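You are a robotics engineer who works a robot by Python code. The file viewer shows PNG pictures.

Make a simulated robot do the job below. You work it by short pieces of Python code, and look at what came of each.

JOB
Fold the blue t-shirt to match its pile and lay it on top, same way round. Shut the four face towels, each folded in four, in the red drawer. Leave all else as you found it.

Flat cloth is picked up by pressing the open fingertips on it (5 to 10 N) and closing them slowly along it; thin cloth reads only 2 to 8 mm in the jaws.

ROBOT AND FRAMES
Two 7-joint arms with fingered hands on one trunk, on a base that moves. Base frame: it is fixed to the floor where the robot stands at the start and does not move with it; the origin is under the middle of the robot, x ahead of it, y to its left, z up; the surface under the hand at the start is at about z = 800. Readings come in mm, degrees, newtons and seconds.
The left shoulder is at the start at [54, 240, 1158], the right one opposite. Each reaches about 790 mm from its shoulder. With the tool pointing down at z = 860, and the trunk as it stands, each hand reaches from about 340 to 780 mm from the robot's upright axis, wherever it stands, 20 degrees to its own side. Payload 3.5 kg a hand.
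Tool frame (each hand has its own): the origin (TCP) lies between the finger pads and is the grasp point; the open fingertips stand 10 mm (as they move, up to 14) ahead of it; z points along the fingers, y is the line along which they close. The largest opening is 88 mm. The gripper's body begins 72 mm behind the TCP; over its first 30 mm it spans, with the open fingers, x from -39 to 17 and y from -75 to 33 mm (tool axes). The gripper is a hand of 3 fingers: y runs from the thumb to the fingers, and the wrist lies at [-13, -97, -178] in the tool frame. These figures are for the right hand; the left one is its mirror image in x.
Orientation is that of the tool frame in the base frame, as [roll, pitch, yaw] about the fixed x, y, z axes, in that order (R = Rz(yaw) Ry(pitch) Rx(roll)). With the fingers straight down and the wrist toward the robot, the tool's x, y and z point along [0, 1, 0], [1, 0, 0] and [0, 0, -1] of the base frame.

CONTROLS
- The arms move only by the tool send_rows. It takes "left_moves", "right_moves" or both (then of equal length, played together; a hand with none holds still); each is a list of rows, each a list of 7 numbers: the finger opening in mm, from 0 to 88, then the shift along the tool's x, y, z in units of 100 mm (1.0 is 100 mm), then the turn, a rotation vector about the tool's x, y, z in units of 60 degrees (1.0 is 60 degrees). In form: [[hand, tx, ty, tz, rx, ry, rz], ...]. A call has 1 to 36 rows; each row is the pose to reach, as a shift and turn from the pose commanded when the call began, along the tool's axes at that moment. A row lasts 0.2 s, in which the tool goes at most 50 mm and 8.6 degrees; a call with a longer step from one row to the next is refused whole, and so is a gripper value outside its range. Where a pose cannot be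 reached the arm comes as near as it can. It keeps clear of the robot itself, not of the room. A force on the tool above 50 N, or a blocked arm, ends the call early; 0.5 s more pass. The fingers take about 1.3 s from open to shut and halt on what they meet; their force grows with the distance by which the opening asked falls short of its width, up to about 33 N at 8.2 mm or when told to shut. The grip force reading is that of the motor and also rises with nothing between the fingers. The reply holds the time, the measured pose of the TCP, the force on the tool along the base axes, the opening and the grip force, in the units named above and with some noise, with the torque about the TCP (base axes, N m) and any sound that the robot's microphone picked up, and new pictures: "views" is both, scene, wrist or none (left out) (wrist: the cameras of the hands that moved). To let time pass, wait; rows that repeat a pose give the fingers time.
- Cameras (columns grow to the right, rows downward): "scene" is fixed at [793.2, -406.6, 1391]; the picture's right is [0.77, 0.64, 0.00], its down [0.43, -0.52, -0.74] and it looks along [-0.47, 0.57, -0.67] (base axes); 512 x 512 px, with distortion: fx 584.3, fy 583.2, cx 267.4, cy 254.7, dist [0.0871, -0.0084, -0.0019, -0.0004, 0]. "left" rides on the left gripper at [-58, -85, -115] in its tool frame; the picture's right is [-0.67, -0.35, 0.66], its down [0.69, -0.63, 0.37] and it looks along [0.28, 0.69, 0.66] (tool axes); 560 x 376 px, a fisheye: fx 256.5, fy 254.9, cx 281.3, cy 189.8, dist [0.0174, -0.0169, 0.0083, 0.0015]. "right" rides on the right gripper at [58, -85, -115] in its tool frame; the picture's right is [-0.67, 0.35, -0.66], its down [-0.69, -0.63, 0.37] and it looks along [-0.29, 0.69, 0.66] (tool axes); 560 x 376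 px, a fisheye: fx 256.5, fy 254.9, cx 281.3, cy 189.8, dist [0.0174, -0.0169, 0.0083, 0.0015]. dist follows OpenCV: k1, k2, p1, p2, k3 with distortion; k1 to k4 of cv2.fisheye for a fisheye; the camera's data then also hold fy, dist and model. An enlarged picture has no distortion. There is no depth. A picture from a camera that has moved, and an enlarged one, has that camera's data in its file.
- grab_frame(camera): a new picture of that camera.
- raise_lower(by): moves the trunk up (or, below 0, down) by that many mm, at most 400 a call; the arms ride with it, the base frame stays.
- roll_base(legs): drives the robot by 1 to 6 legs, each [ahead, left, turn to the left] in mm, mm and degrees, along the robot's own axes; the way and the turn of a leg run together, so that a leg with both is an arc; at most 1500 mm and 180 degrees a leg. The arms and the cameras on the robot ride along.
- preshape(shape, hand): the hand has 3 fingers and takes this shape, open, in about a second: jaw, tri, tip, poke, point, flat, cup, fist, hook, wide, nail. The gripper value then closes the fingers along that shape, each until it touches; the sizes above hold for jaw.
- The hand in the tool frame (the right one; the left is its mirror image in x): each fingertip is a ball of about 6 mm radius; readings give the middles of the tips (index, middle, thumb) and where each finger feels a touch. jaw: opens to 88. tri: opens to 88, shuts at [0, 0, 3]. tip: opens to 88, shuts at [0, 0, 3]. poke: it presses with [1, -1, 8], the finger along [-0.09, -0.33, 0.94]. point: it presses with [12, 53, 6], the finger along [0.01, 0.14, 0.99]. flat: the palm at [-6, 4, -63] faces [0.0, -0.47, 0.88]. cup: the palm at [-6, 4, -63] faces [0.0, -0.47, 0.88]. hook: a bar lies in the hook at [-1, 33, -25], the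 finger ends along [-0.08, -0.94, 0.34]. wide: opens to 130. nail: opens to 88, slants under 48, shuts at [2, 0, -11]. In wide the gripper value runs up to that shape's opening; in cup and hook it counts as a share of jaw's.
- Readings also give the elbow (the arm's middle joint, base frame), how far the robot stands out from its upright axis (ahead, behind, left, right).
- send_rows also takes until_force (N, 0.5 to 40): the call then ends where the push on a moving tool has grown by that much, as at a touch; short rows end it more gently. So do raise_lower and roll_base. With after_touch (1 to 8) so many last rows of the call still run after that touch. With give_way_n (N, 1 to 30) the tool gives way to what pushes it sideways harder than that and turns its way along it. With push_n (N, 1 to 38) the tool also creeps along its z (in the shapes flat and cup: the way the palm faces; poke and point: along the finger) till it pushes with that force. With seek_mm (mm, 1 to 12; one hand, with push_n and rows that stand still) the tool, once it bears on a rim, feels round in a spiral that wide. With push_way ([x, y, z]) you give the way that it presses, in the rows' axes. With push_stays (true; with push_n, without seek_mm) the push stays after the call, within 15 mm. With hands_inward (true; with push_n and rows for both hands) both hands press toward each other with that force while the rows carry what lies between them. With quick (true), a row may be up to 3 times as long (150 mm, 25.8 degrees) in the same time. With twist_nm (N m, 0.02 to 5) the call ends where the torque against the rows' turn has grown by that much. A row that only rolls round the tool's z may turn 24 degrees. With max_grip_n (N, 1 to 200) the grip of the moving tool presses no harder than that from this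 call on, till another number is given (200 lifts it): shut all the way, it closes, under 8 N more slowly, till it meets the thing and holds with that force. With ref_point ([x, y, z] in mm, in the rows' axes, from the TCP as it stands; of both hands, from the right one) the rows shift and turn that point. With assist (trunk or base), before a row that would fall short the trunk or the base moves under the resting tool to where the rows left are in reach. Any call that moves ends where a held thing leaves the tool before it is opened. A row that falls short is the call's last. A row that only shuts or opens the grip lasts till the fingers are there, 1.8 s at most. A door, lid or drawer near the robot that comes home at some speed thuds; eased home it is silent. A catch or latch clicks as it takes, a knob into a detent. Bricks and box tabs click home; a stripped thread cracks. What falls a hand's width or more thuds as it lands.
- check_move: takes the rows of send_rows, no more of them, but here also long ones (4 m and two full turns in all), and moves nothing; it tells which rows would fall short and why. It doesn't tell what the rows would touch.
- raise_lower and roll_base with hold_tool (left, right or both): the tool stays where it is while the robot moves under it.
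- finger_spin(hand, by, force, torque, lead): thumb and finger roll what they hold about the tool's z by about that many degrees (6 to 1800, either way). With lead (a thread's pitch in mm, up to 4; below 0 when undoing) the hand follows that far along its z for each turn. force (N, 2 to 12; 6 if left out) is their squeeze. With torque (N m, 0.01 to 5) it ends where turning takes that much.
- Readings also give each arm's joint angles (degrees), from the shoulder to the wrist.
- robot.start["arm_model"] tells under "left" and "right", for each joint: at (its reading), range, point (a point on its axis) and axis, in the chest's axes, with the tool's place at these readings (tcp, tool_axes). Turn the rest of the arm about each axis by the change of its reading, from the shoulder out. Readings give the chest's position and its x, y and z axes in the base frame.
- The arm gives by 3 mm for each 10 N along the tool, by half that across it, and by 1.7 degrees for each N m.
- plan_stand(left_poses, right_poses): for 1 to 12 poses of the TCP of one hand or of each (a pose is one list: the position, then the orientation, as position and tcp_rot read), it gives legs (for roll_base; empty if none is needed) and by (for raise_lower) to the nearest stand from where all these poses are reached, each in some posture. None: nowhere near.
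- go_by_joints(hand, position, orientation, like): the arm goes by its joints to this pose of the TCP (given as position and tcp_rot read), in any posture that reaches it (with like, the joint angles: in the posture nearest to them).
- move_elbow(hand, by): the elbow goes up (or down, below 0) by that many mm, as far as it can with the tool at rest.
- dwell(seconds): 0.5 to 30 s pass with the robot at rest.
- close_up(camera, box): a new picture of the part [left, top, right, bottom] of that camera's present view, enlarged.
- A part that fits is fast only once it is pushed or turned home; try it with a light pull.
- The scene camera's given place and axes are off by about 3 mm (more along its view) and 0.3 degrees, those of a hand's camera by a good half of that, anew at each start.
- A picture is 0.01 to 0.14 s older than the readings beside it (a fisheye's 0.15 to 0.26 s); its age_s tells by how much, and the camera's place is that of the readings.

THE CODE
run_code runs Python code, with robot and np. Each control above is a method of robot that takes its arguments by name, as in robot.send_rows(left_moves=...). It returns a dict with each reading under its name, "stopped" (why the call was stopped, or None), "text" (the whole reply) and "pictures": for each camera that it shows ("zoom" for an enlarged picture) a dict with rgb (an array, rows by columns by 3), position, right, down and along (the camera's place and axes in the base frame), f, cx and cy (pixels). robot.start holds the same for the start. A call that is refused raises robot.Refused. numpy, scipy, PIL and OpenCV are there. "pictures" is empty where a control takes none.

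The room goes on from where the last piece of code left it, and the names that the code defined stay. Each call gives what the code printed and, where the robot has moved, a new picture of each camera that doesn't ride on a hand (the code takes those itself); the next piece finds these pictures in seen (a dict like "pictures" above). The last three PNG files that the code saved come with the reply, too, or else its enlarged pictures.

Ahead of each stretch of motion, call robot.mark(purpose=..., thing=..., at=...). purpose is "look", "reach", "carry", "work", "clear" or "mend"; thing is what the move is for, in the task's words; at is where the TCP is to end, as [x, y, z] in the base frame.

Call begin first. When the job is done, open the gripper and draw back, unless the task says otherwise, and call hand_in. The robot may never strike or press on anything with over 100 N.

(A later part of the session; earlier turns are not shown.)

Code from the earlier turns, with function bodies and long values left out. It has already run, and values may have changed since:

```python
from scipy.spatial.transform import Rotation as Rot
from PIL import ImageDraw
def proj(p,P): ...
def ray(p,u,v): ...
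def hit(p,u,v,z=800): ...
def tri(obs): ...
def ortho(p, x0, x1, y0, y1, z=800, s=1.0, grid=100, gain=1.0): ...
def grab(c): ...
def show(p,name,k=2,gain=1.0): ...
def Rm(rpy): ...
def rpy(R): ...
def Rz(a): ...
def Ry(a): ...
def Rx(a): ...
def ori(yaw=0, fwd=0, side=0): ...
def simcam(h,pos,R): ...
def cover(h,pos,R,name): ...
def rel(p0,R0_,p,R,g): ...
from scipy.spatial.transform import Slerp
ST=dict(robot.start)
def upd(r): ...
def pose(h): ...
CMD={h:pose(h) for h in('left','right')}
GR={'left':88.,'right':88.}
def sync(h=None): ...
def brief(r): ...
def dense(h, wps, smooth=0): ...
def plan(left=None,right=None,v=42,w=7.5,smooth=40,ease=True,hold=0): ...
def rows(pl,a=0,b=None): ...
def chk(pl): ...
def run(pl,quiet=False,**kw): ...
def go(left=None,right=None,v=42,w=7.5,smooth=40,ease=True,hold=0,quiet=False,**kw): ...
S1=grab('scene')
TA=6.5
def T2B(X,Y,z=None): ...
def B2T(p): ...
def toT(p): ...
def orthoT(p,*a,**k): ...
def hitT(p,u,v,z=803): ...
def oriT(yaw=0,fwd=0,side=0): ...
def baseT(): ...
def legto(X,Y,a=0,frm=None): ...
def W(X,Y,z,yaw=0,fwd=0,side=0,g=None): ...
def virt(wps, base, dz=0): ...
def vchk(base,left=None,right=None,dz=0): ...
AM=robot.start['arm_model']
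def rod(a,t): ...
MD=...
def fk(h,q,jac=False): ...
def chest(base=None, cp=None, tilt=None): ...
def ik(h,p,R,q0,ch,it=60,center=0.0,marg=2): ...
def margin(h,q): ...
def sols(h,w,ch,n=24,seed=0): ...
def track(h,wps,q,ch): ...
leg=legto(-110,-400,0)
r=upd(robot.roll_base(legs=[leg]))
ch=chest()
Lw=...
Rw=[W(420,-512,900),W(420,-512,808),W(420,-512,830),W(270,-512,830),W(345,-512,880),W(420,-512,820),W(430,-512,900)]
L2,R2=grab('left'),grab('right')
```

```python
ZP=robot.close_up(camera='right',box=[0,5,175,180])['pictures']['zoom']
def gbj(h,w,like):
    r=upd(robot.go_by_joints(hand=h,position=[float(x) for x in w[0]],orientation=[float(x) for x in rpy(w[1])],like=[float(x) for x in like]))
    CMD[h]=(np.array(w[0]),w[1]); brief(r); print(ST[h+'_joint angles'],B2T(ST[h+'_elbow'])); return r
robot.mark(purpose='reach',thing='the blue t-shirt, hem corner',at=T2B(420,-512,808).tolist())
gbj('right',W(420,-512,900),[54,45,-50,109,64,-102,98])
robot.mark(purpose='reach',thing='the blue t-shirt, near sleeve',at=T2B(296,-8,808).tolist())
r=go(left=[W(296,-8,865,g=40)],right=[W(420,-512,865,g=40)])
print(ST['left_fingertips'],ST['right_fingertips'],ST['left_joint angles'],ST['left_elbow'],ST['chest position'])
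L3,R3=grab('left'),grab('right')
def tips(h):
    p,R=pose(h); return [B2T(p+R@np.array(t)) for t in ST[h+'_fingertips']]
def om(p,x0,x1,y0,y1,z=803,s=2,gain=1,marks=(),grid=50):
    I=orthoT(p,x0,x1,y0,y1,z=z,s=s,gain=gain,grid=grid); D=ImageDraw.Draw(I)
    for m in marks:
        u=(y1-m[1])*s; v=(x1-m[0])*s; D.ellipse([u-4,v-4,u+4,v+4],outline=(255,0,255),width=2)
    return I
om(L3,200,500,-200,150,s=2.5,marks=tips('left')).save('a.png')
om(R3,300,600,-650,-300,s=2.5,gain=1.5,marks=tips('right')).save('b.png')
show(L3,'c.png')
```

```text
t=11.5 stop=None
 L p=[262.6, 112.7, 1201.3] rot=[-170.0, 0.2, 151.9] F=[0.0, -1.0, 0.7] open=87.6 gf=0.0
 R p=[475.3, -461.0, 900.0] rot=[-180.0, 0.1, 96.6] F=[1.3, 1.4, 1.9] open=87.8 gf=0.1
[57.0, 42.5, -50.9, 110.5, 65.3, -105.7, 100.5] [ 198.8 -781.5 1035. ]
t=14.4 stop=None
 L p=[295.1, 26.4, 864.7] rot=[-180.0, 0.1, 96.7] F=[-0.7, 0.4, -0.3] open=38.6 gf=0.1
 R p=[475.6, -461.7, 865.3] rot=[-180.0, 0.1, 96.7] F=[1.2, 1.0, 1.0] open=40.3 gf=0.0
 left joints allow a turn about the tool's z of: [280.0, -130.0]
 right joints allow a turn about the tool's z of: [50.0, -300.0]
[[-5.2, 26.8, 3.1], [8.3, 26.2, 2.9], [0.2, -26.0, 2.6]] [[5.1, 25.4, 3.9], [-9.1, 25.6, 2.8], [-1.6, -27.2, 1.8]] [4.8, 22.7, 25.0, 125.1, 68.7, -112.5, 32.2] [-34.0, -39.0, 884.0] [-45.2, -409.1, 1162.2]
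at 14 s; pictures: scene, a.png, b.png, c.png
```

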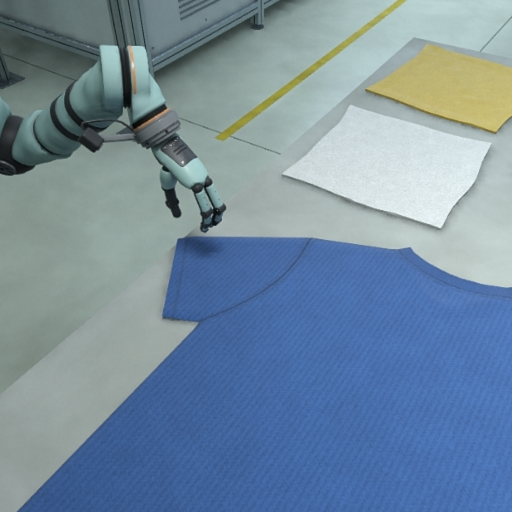

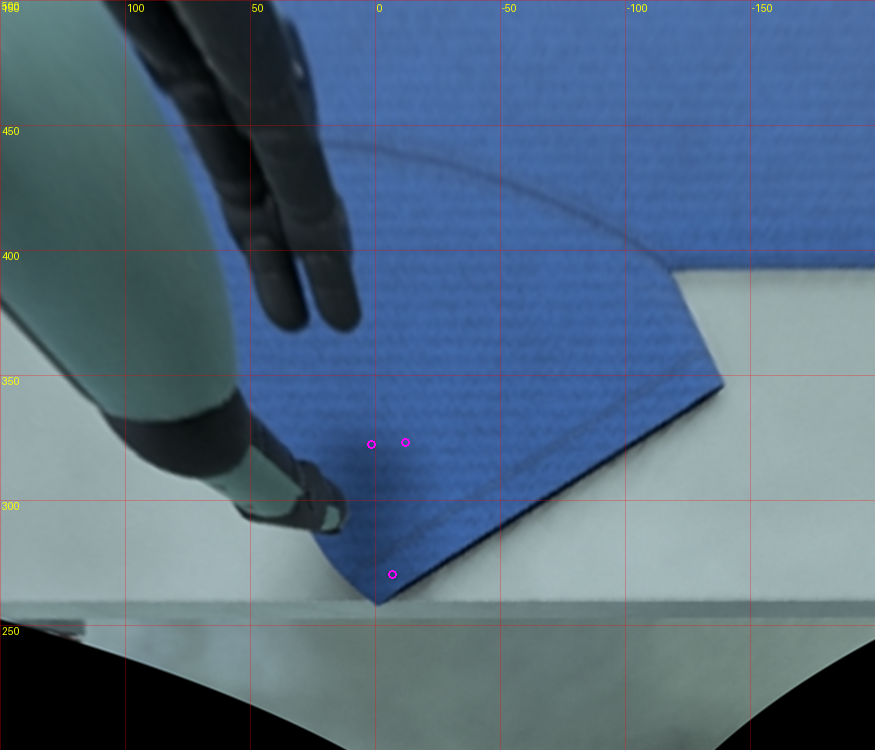

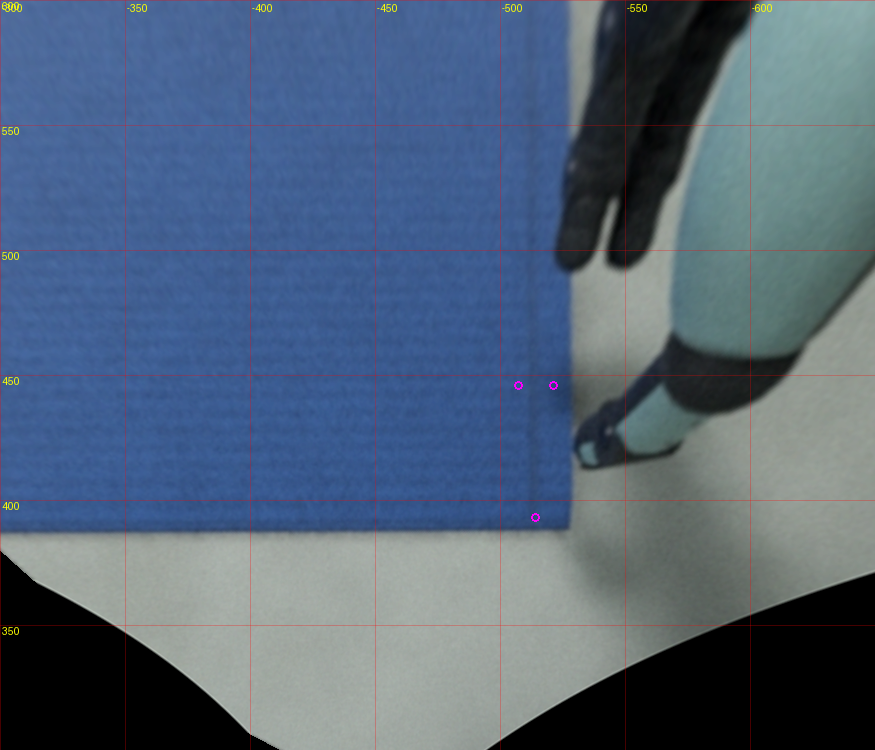

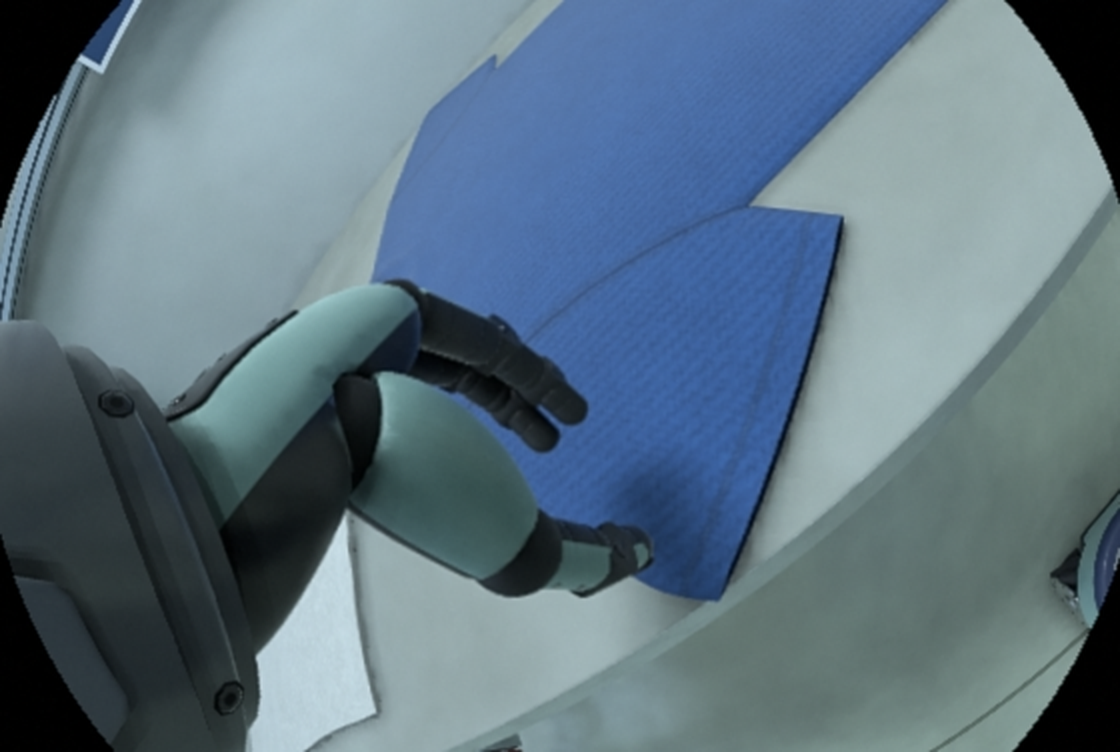

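```python
def press_close(hs,push=7,nwait=5,nclose=8,g1=0,**kw):
    mv={h+'_moves':[[GR[h],0,0,0,0,0,0]]*nwait+[[float(g),0,0,0,0,0,0] for g in np.linspace(GR[h],g1,nclose+1)[1:]]+[[g1,0,0,0,0,0,0]] for h in hs}
    r=upd(robot.send_rows(**mv,push_n=push,**kw)); brief(r)
    for h in hs: sync(h); GR[h]=g1
    return r
r=go(left=[W(298,-5,819)],right=[W(422,-512,819)])
r=press_close(['left','right'])
print(ST['left_fingertips'],ST['right_fingertips'])
L4,R4=grab('left'),grab('right')
show(L4,'a.png');show(R4,'b.png',gain=1.5)
```

```text
t=15.3 stop=None
 L p=[297.2, 29.9, 818.6] rot=[-180.0, 0.2, 96.7] F=[-0.8, 0.5, 1.0] open=38.6 gf=0.0
 R p=[477.3, -462.0, 819.0] rot=[-180.0, 0.1, 96.7] F=[0.7, 0.4, 0.9] open=40.3 gf=0.1
 left joints allow a turn about the tool's z of: [270.0, -80.0]
 right joints allow a turn about the tool's z of: [90.0, -170.0]
t=21.2 stop=None
 L p=[296.6, 30.1, 810.4] rot=[179.8, 0.2, 96.8] F=[-0.6, 0.3, 5.7] open=3.8 gf=32.8
 R p=[476.7, -461.5, 810.0] rot=[179.8, 0.0, 96.7] F=[0.5, -0.8, 7.5] open=6.0 gf=33.1
 left joints allow a turn about the tool's z of: [270.0, -80.0]
 right joints allow a turn about the tool's z of: [90.0, -160.0]
[[-5.0, 7.6, 2.7], [6.1, 5.2, 0.9], [-1.5, -3.0, 1.0]] [[5.1, 7.8, 2.2], [-9.0, 8.7, 2.1], [1.1, -3.7, 1.5]]
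at 21 s; pictures: scene, a.png, b.png
```

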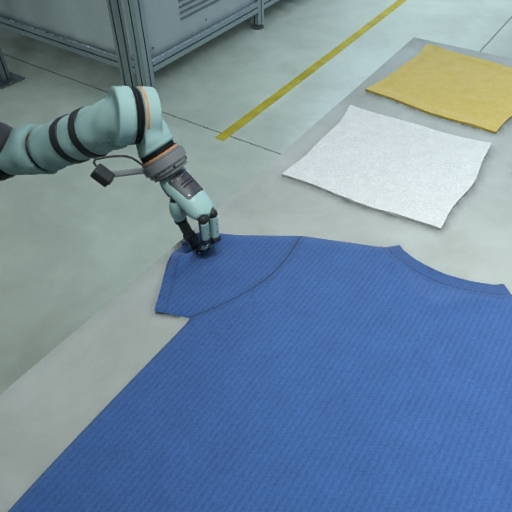

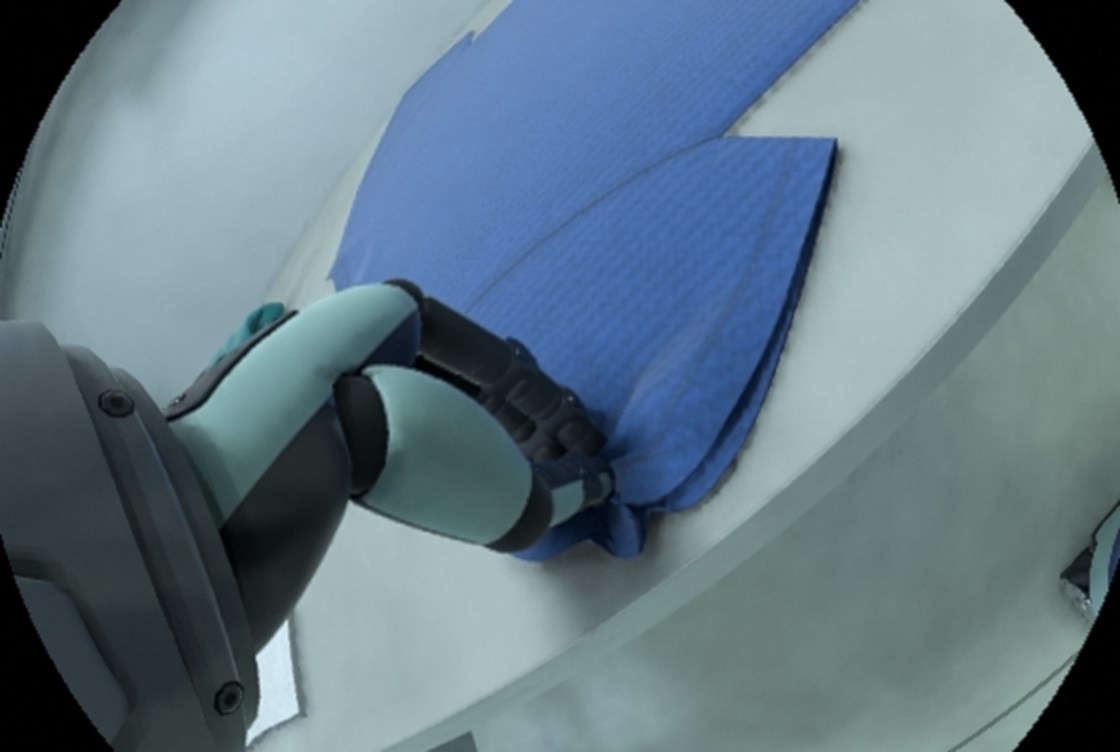

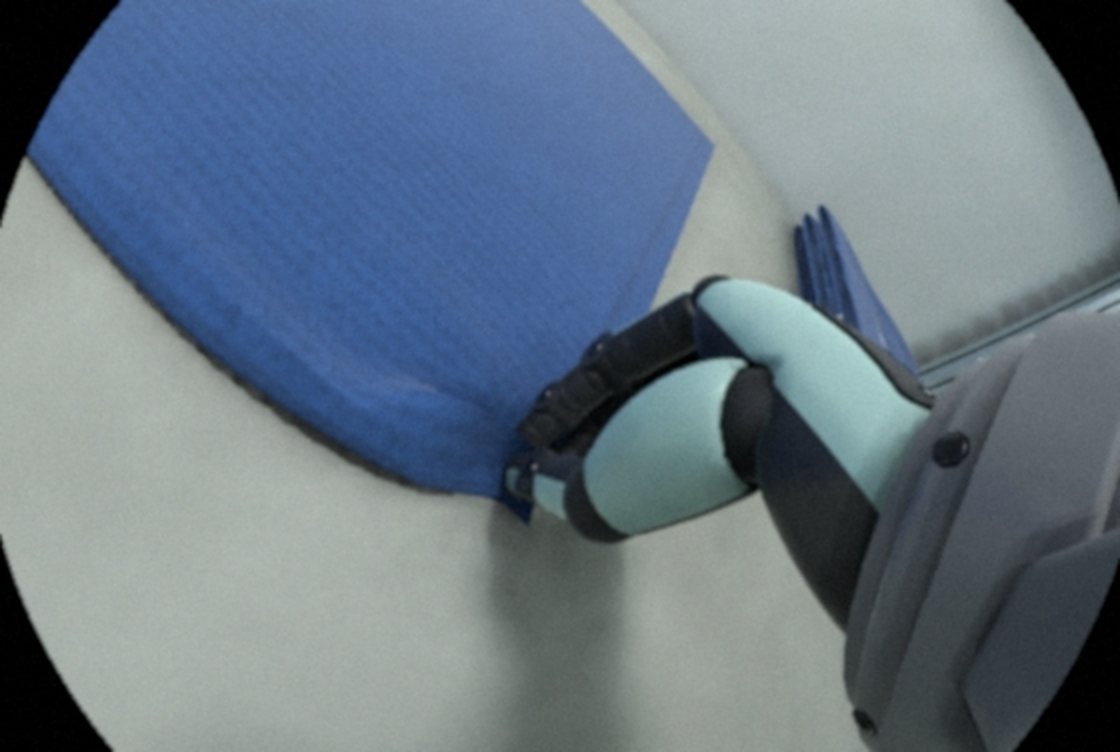

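```python
robot.mark(purpose='work',thing='the blue t-shirt, drawn nearer and its near side folded in',at=T2B(163,-5,830).tolist())
r=go(left=[W(285,-5,828),W(163,-5,830)],right=[W(409,-512,826),W(287,-512,826)],v=25,smooth=10)
S5,L5,R5=grab('scene'),grab('left'),grab('right')
om(S5,100,900,-600,300,s=1.1,grid=100).save('a.png')
om(R5,200,950,-650,200,s=1.1,gain=1.5,grid=100).save('b.png')
show(L5,'c.png')
print(ST['left_elbow'],ST['left_joint angles'])
```

```text
t=23.6 stop=None
 L p=[162.5, 13.8, 827.2] rot=[-179.9, -0.2, 96.3] F=[0.0, -0.5, -0.3] open=3.6 gf=33.0
 R p=[343.5, -476.2, 824.5] rot=[180.0, 0.0, 96.2] F=[0.8, -1.1, 1.4] open=3.1 gf=32.9
 left joints allow a turn about the tool's z of: [280.0, -30.0]
 right joints allow a turn about the tool's z of: [50.0, -320.0]
[-176.0, -98.0, 897.0] [-21.7, 14.2, 31.7, 138.6, 70.1, -97.9, 15.7]
at 24 s; pictures: scene, a.png, b.png, c.png
```

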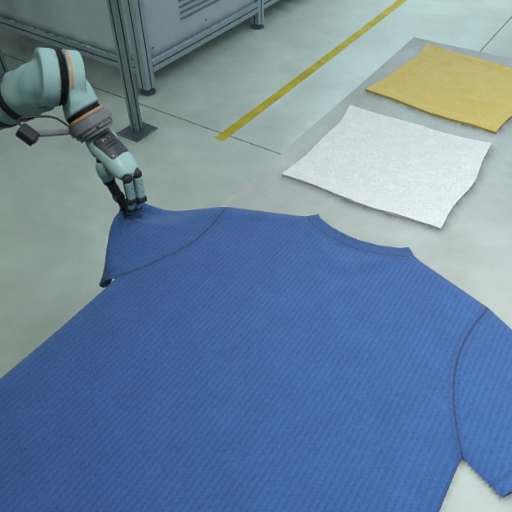

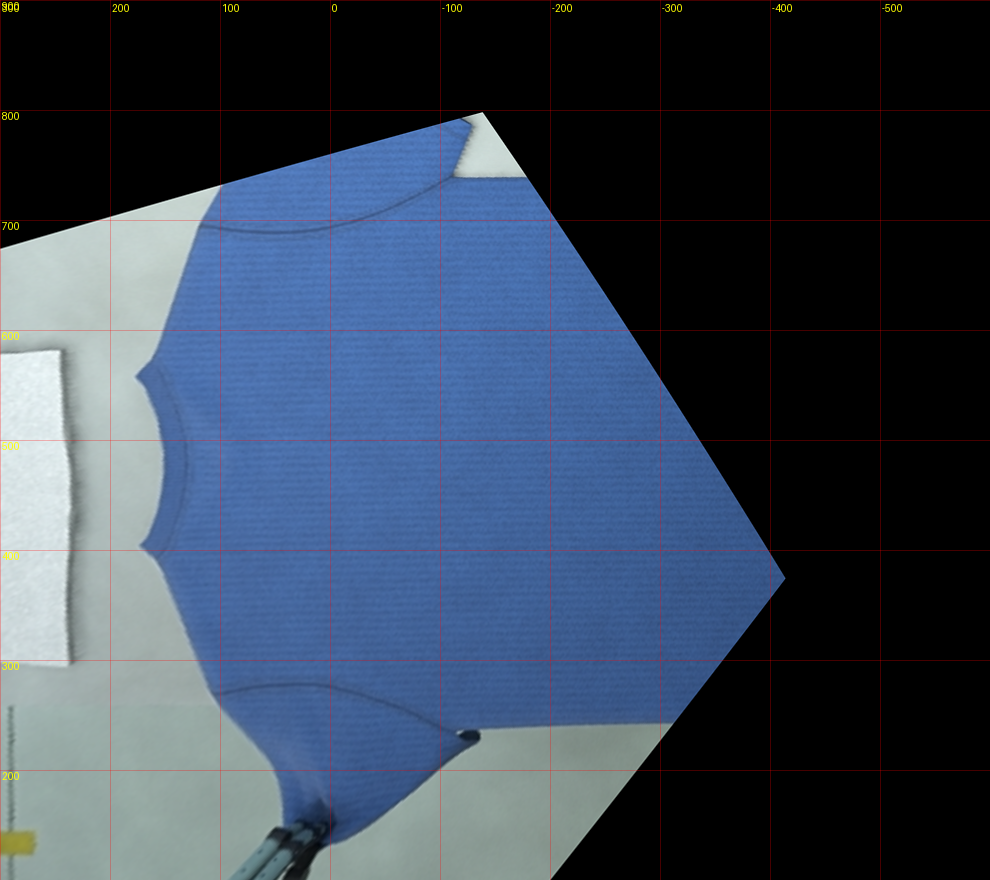

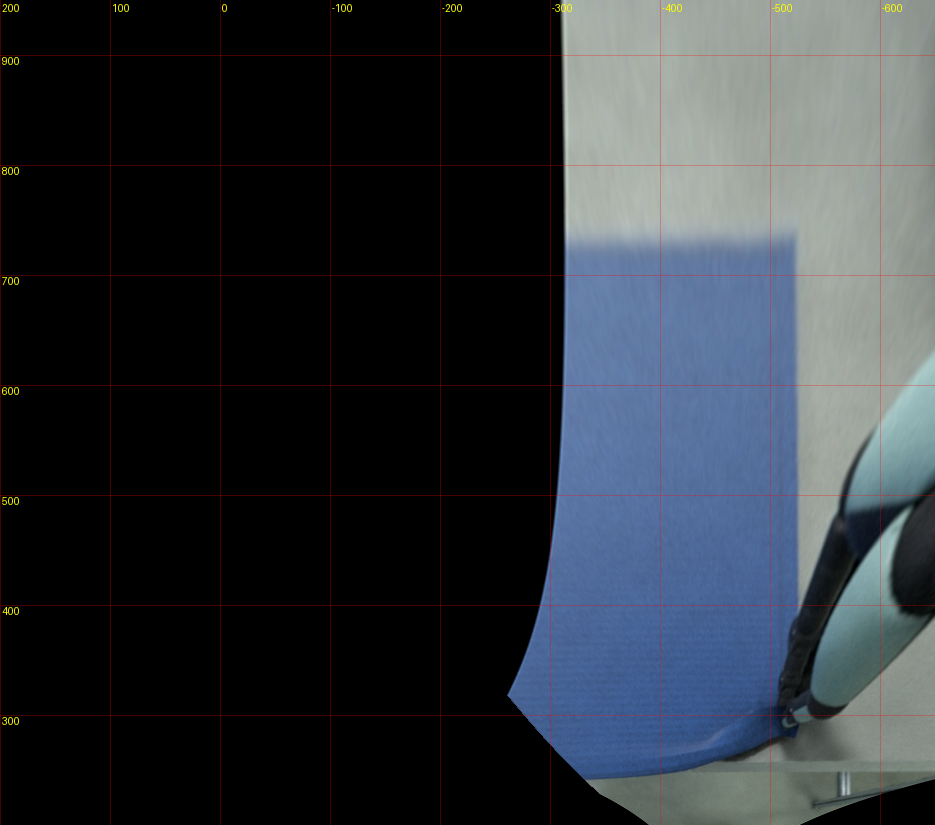

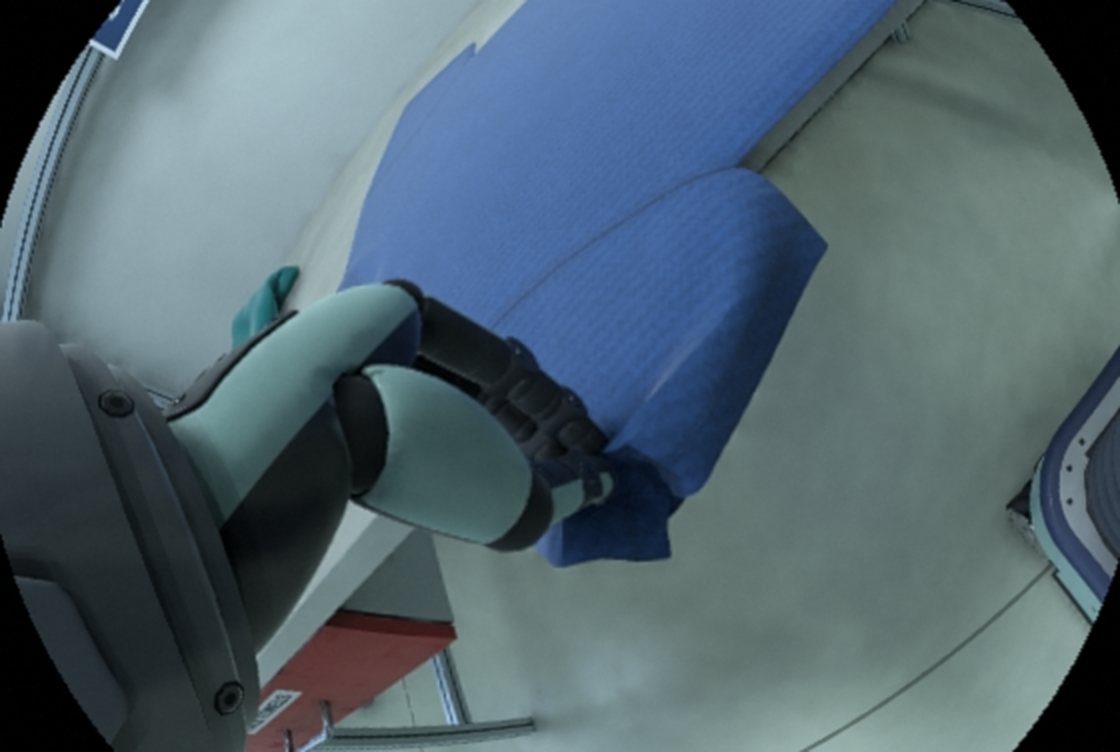

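```python
robot.mark(purpose='work',thing='the blue t-shirt, near side folded in',at=T2B(503,-5,828).tolist())
Lw=[W(200,-5,888),W(262,-5,940),W(339,-5,955,0,-8),W(430,-5,920,0,-16),W(487,-5,865,0,-20),W(503,-5,828,0,-20)]
Rw=[W(295,-512,838,0,-6),W(315,-512,858,0,-16),W(345,-512,874,0,-28),W(372,-512,868,0,-38),W(384,-512,848,0,-45),W(386,-512,828,0,-45)]
pl=plan(Lw,Rw,v=28,w=5,smooth=40); print(len(pl['left']),chk(pl))
```

```text
17 every row is in reach
at 24 s; pictures: scene
```

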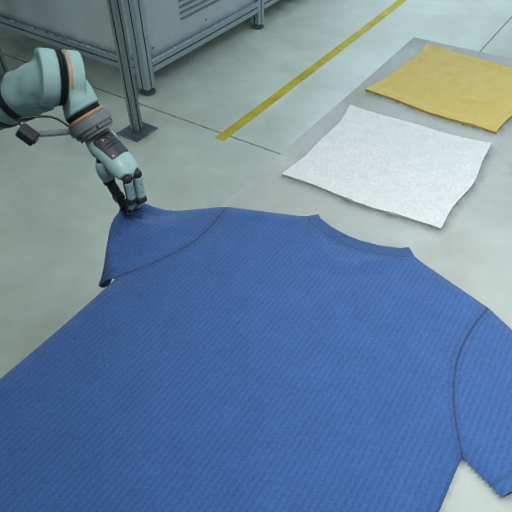

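```python
r=run(pl)
S6,L6,R6=grab('scene'),grab('left'),grab('right')
om(S6,200,900,-600,300,s=1.1,grid=100).save('a.png')
show(L6,'b.png');show(R6,'c.png',gain=1.5)
print(ST['left_elbow'],ST['left_joint angles'],ST['right_joint angles'])
```

```text
t=28.7 stop=None
 L p=[501.1, 50.6, 823.3] rot=[-159.9, -0.1, 96.2] F=[-0.9, -0.8, 0.9] open=3.6 gf=32.7
 R p=[442.4, -465.2, 825.4] rot=[-135.0, 0.1, 96.3] F=[1.7, 2.4, 0.1] open=0.0 gf=32.7
 left joints allow a turn about the tool's z of: [30.0, -70.0]
 right joints allow a turn about the tool's z of: [70.0, -80.0]
[187.0, -5.0, 1014.0] [51.7, 35.9, -6.5, 51.5, 65.2, -96.3, 25.8] [60.9, 28.7, -47.6, 72.5, 105.0, -122.5, 88.6]
at 29 s; pictures: scene, a.png, b.png, c.png
```

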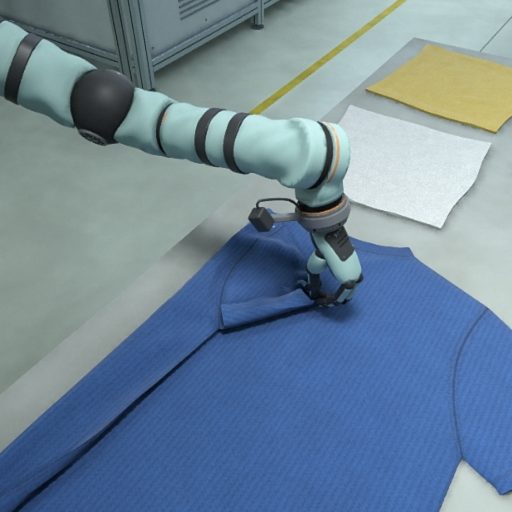

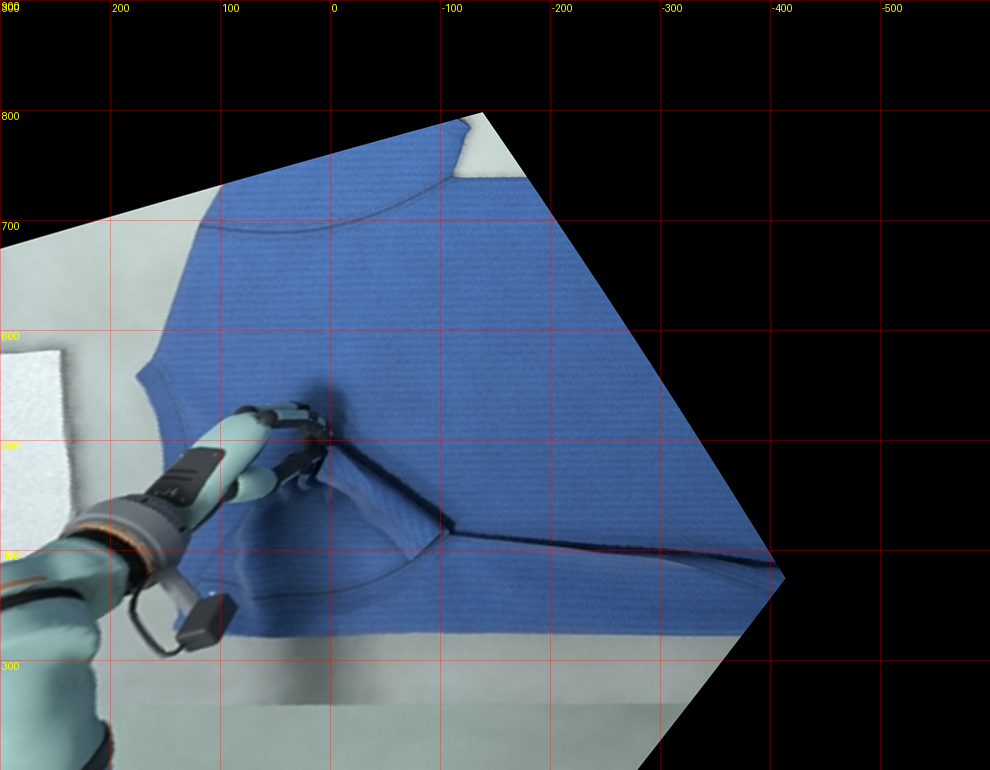

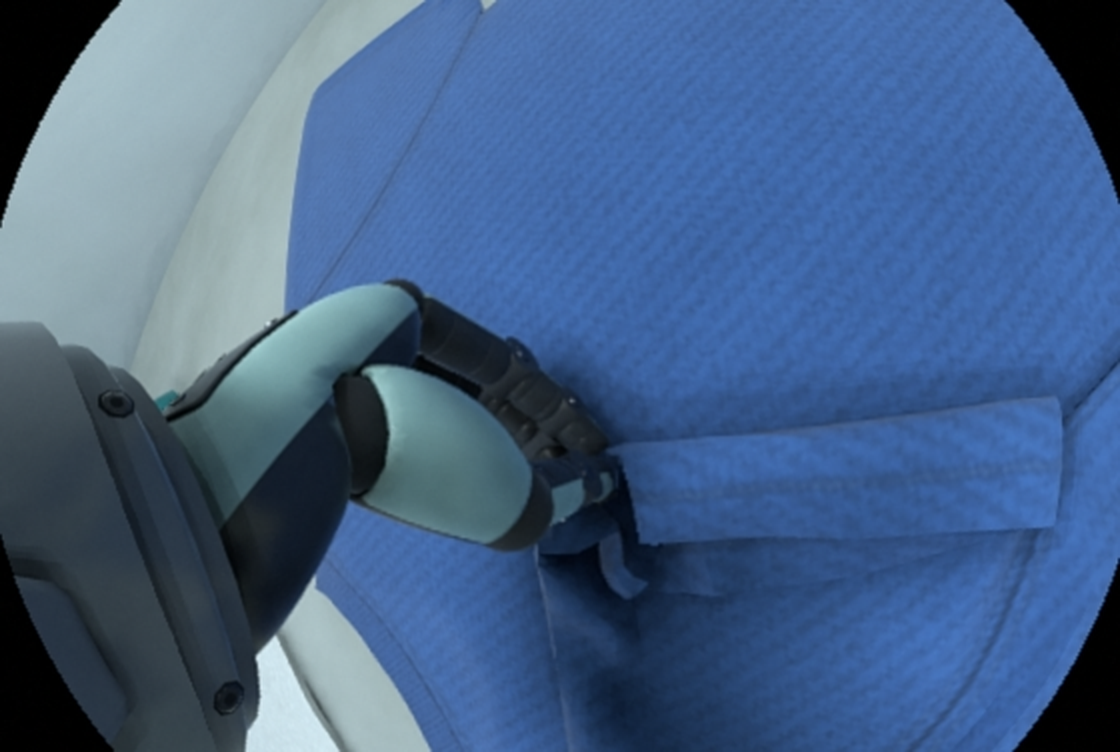

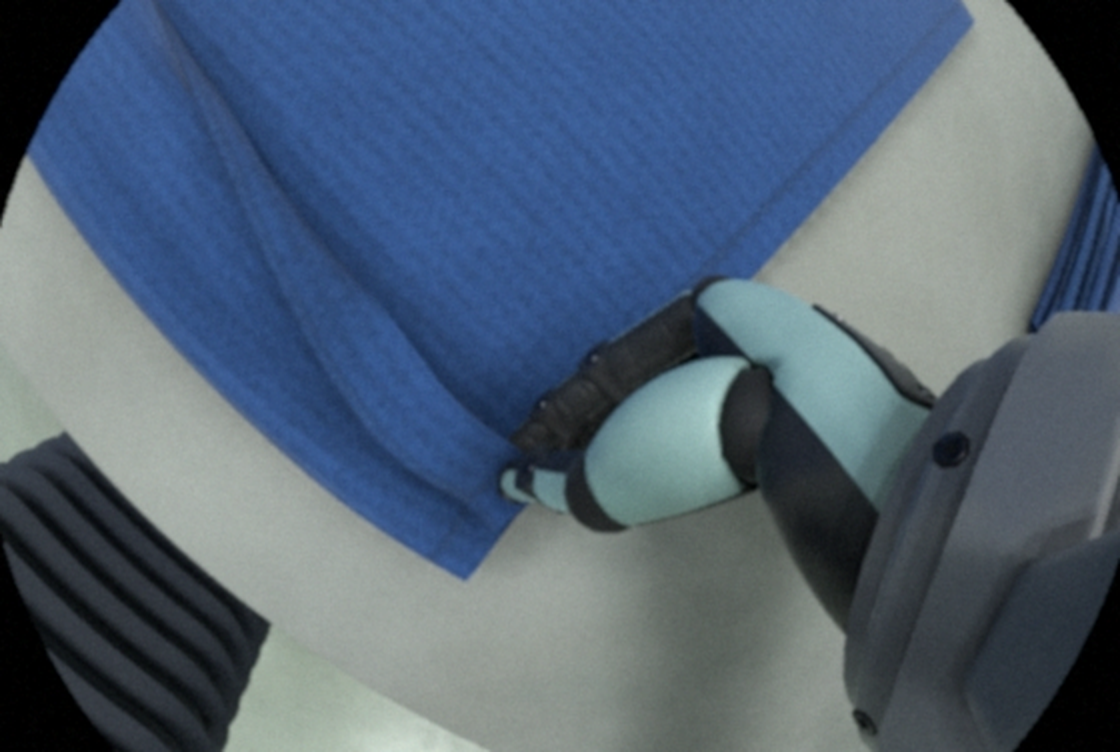

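```python
z=robot.close_up(camera='right',box=[190,160,320,290])['pictures']['zoom']; show(z,'a.png',k=1.6,gain=1.8)
om(R6,250,800,-650,-100,z=805,s=1.6,gain=1.5,marks=tips('right')).save('b.png')
z=robot.close_up(camera='left',box=[250,190,380,320])['pictures']['zoom']; show(z,'c.png',k=1.6,gain=1.3)
print(ST['right_fingertips'],ST['left_fingertips']); print(r['text'])
```

```text
[[5.5, 5.3, 3.1], [-5.4, 6.8, 2.3], [1.8, -4.4, 2.8]] [[-4.1, 8.0, 2.9], [6.0, 3.4, 0.6], [-1.5, -3.0, 1.0]]
t: 28.7
left_position: [501.1, 50.6, 823.3]
left_tcp_rot: [-159.9, -0.1, 96.2]
left_ft_force: [-0.9, -0.8, 0.9]
left_wrist_torque: [0.08, 0.0, -0.1]
left_opening: 3.6
left_finger_force: 32.7
left_shape: jaw
left_fingertips: [[-4.1, 8.0, 2.9], [6.0, 3.4, 0.6], [-1.5, -3.0, 1.0]]
left_joint angles: [51.7, 35.9, -6.5, 51.5, 65.2, -96.3, 25.8]
left_elbow: [187.0, -5.0, 1014.0]
right_position: [442.4, -465.2, 825.4]
right_tcp_rot: [-135.0, 0.1, 96.3]
right_ft_force: [1.7, 2.4, 0.1]
right_wrist_torque: [-0.46, 0.22, 0.21]
right_opening: 0.0
right_finger_force: 32.7
right_shape: jaw
right_fingertips: [[5.5, 5.3, 3.1], [-5.4, 6.8, 2.3], [1.8, -4.4, 2.8]]
right_joint angles: [60.9, 28.7, -47.6, 72.5, 105.0, -122.5, 88.6]
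right_elbow: [301.0, -683.0, 1022.0]
left joints allow a turn about the tool's z of: [30.0, -70.0]
right joints allow a turn about the tool's z of: [70.0, -80.0]
trunk travel left (down, up): [-239.0, 216.0]
robot x, y, heading: [-55.4, -409.1, 6.6]
stands out: [670.0, 240.0, 460.0, 390.0]
chest position: [-43.5, -408.7, 1161.9]
chest axes: [[0.9845, 0.1199, -0.128], [-0.1209, 0.9927, -0.0006], [0.127, 0.0161, 0.9918]]
at 29 s; pictures: a.png, b.png, c.png
```

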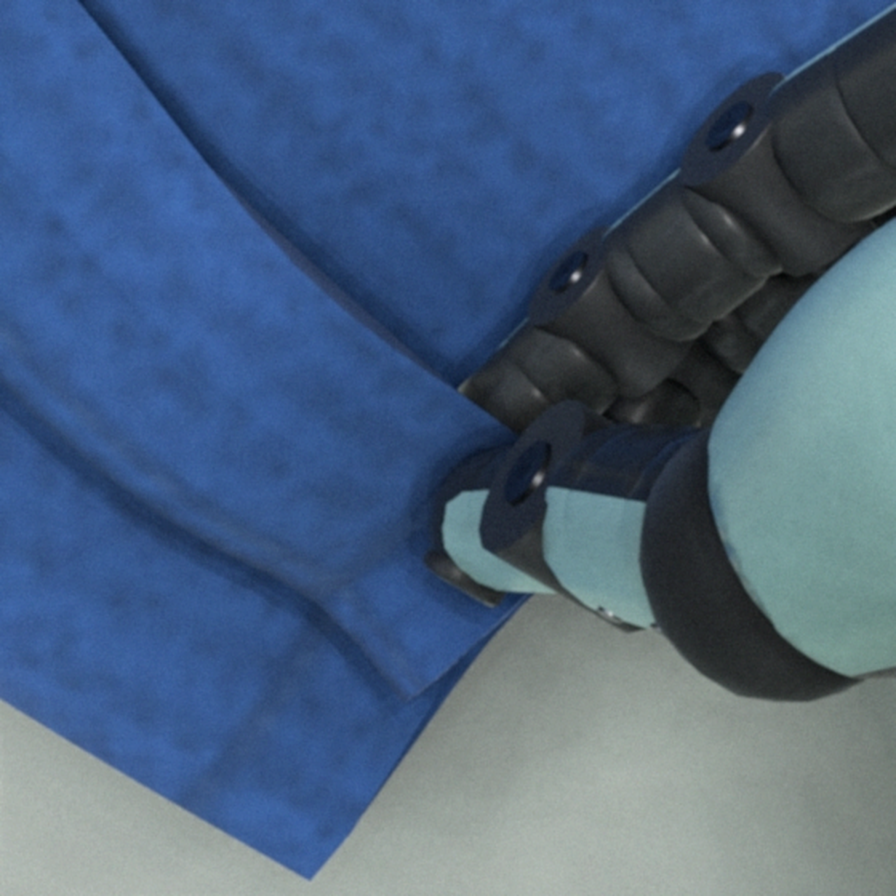

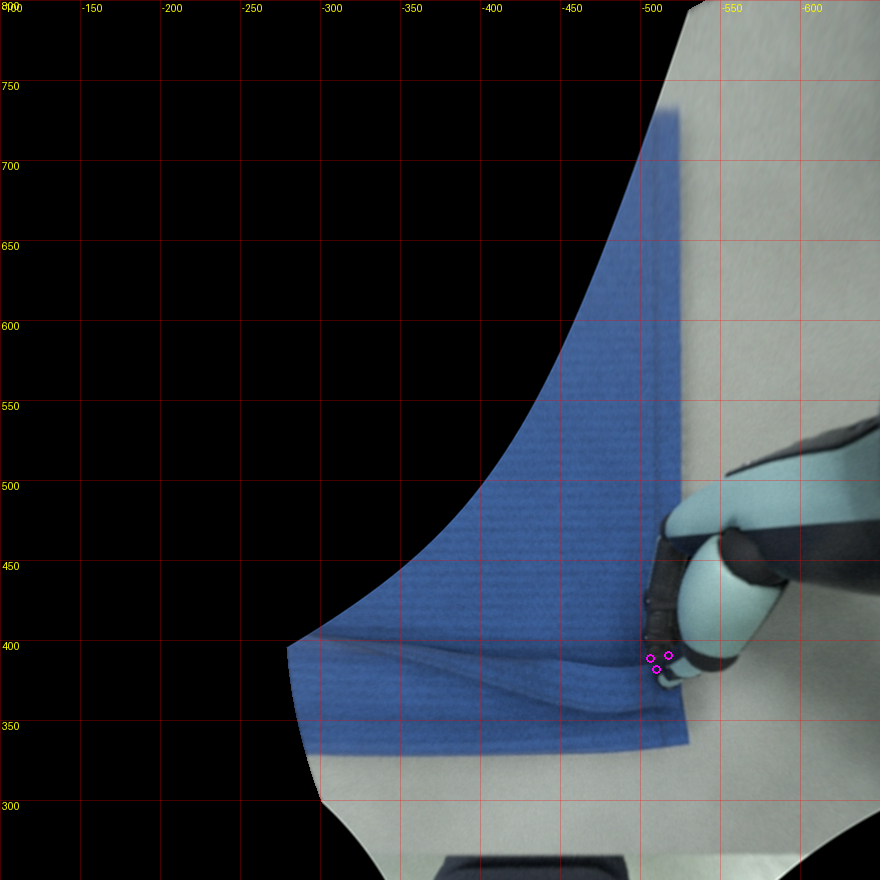

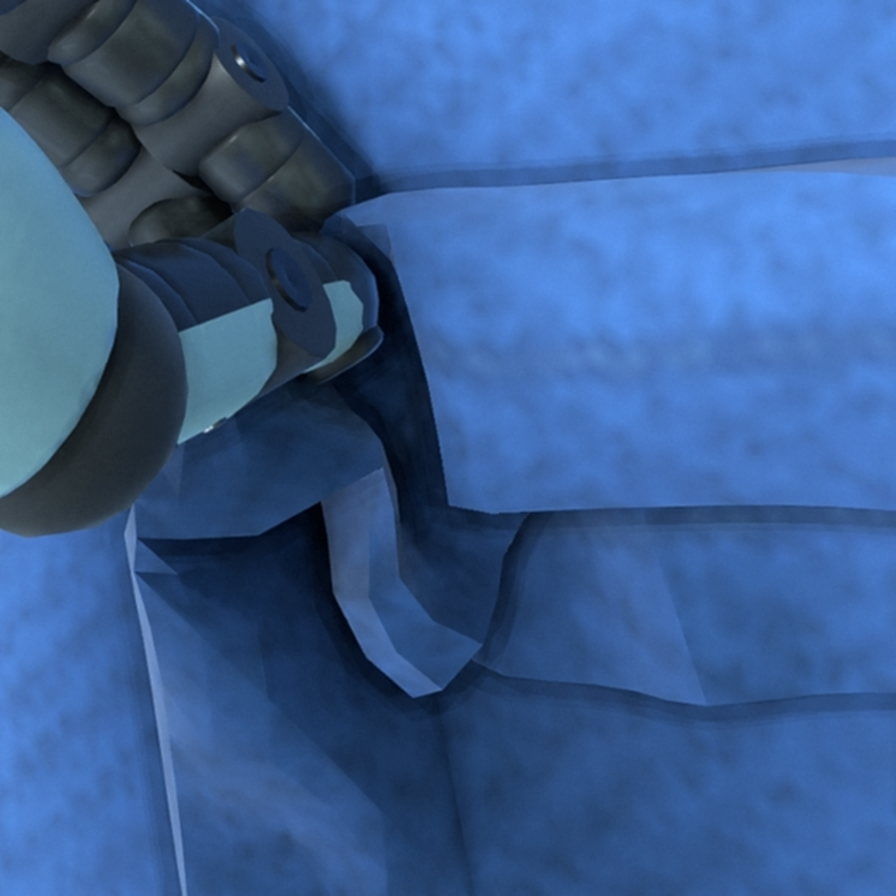

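```python
r=go(left=[W(523,-5,826,0,-20)],right=[W(402,-512,826,0,-45)],v=15,quiet=True)
robot.mark(purpose='clear',thing='the blue t-shirt, near flap',at=T2B(560,-5,900).tolist())
r=go(left=[W(523,-5,827,0,-20,g=22),W(545,-5,845,0,-15,g=36),W(565,-5,910,0,0,g=40)],right=[W(402,-512,828,0,-45,g=22),W(430,-512,845,0,-38,g=36),W(500,-512,910,0,-10,g=40)],v=30)
S7,L7,R7=grab('scene'),grab('left'),grab('right')
om(S7,200,900,-600,300,s=1.1,grid=100).save('a.png')
om(R7,250,900,-650,0,z=805,s=1.4,gain=1.5).save('b.png');show(L7,'c.png')
```

```text
t=32.6 stop=None
 L p=[562.8, 57.2, 905.7] rot=[-179.6, -0.1, 96.2] F=[-1.6, 1.0, -0.6] open=38.4 gf=0.1
 R p=[555.5, -451.9, 906.8] rot=[-169.7, -0.1, 96.3] F=[0.2, 0.1, 0.0] open=38.4 gf=0.1
 left joints allow a turn about the tool's z of: [40.0, -80.0]
 right joints allow a turn about the tool's z of: [80.0, -90.0]
at 33 s; pictures: scene, a.png, b.png, c.png
```

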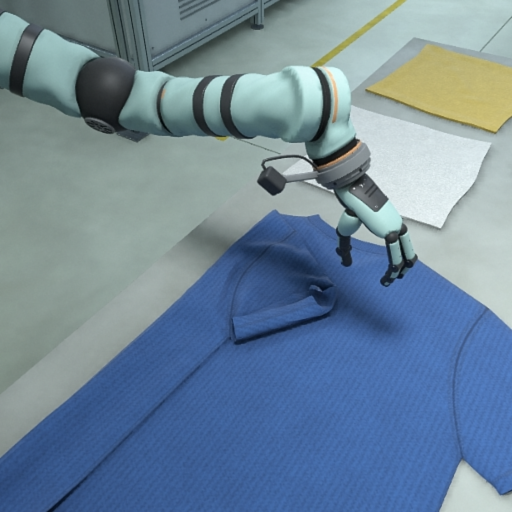

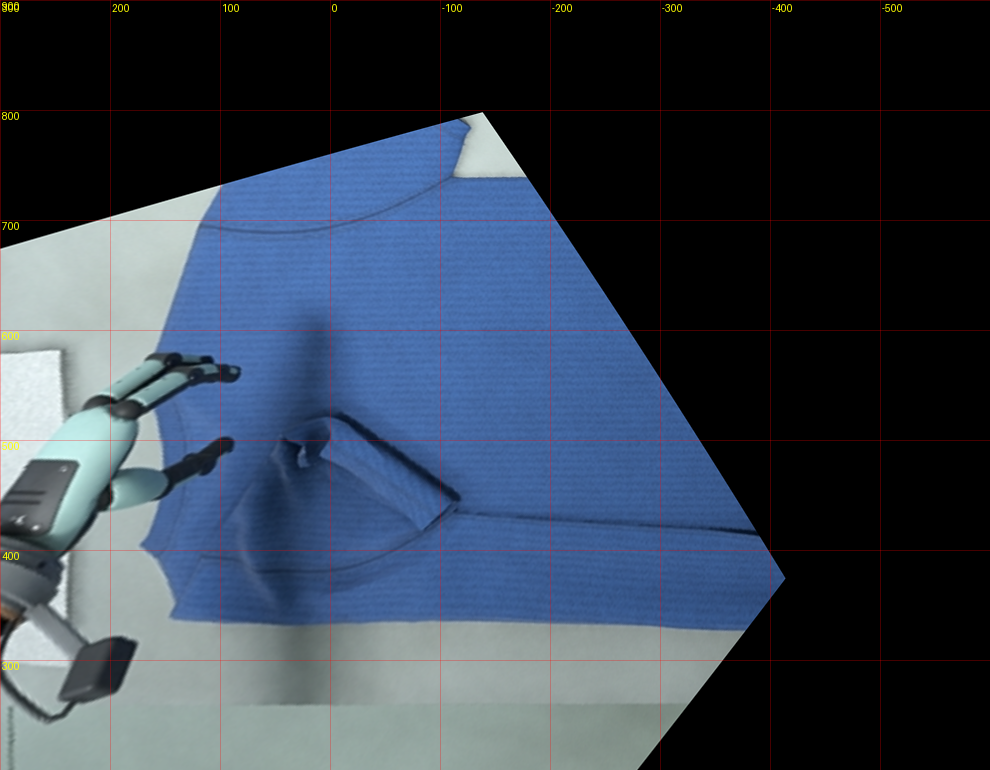

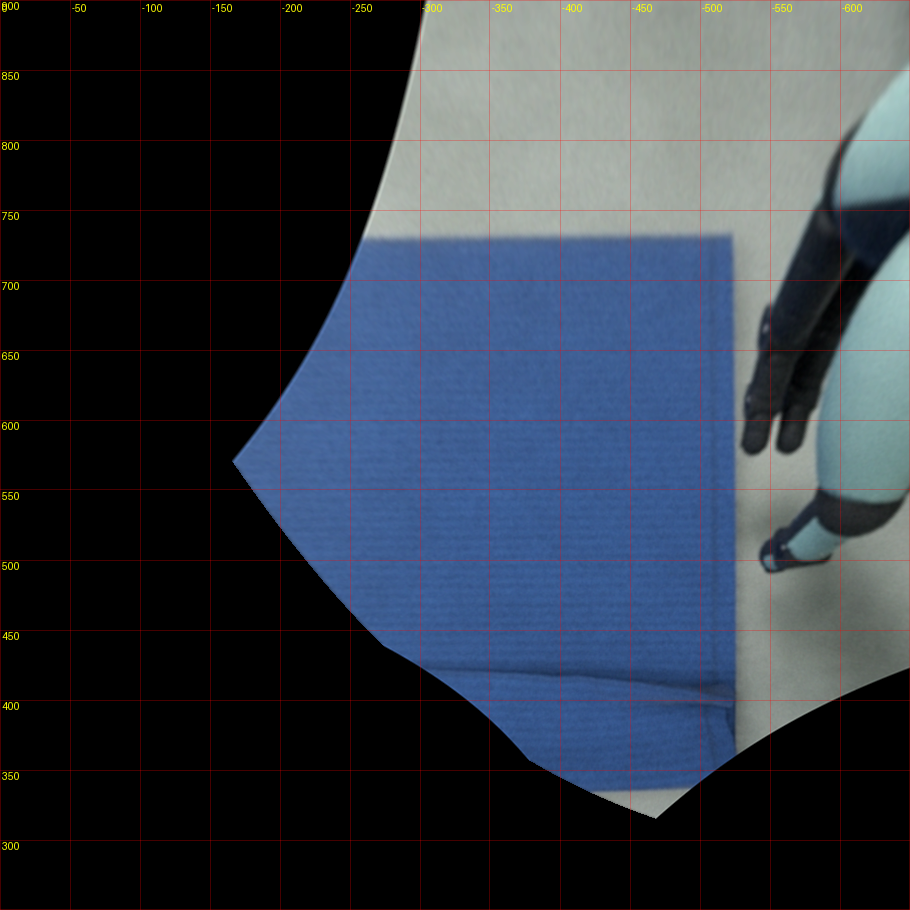

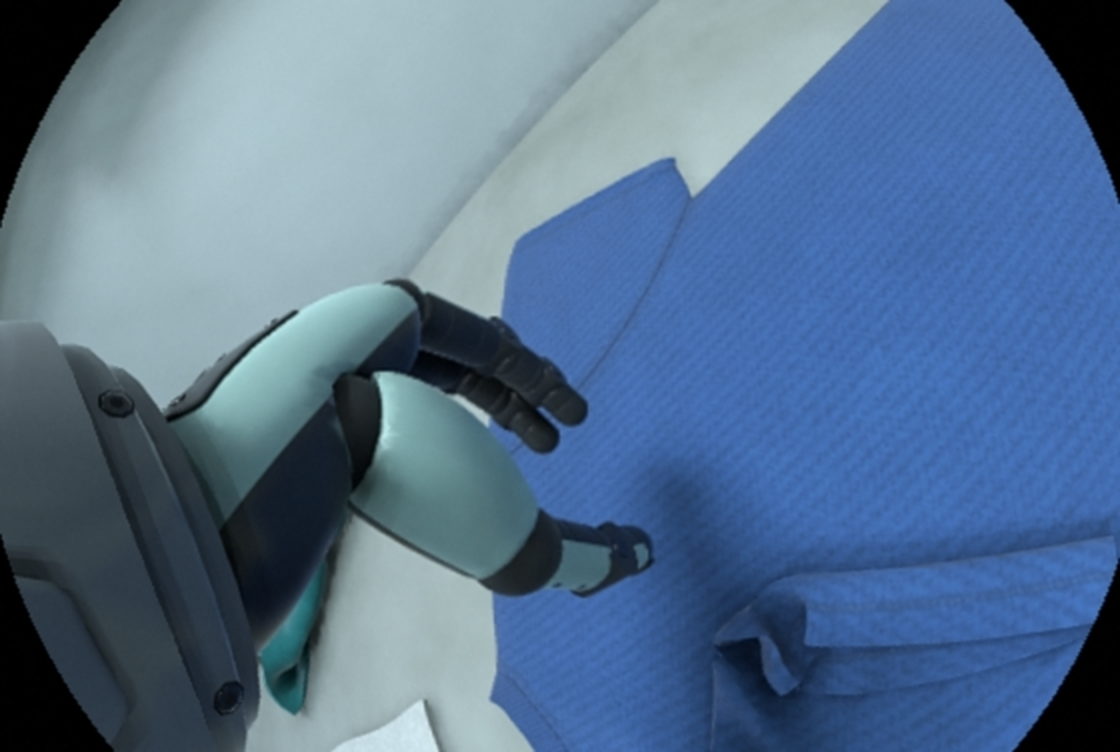

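```python
z=robot.close_up(camera='scene',box=[210,200,370,360])['pictures']['zoom']; show(z,'a.png',k=1.8,gain=1.3); Za=z
z=robot.close_up(camera='left',box=[330,230,520,376])['pictures']['zoom']; show(z,'b.png',k=1.6,gain=1.3); Zb=z
z=robot.close_up(camera='right',box=[100,270,240,376])['pictures']['zoom']; show(z,'c.png',k=1.6,gain=1.8); Zc=z
```

```text
at 33 s; pictures: a.png, b.png, c.png
```

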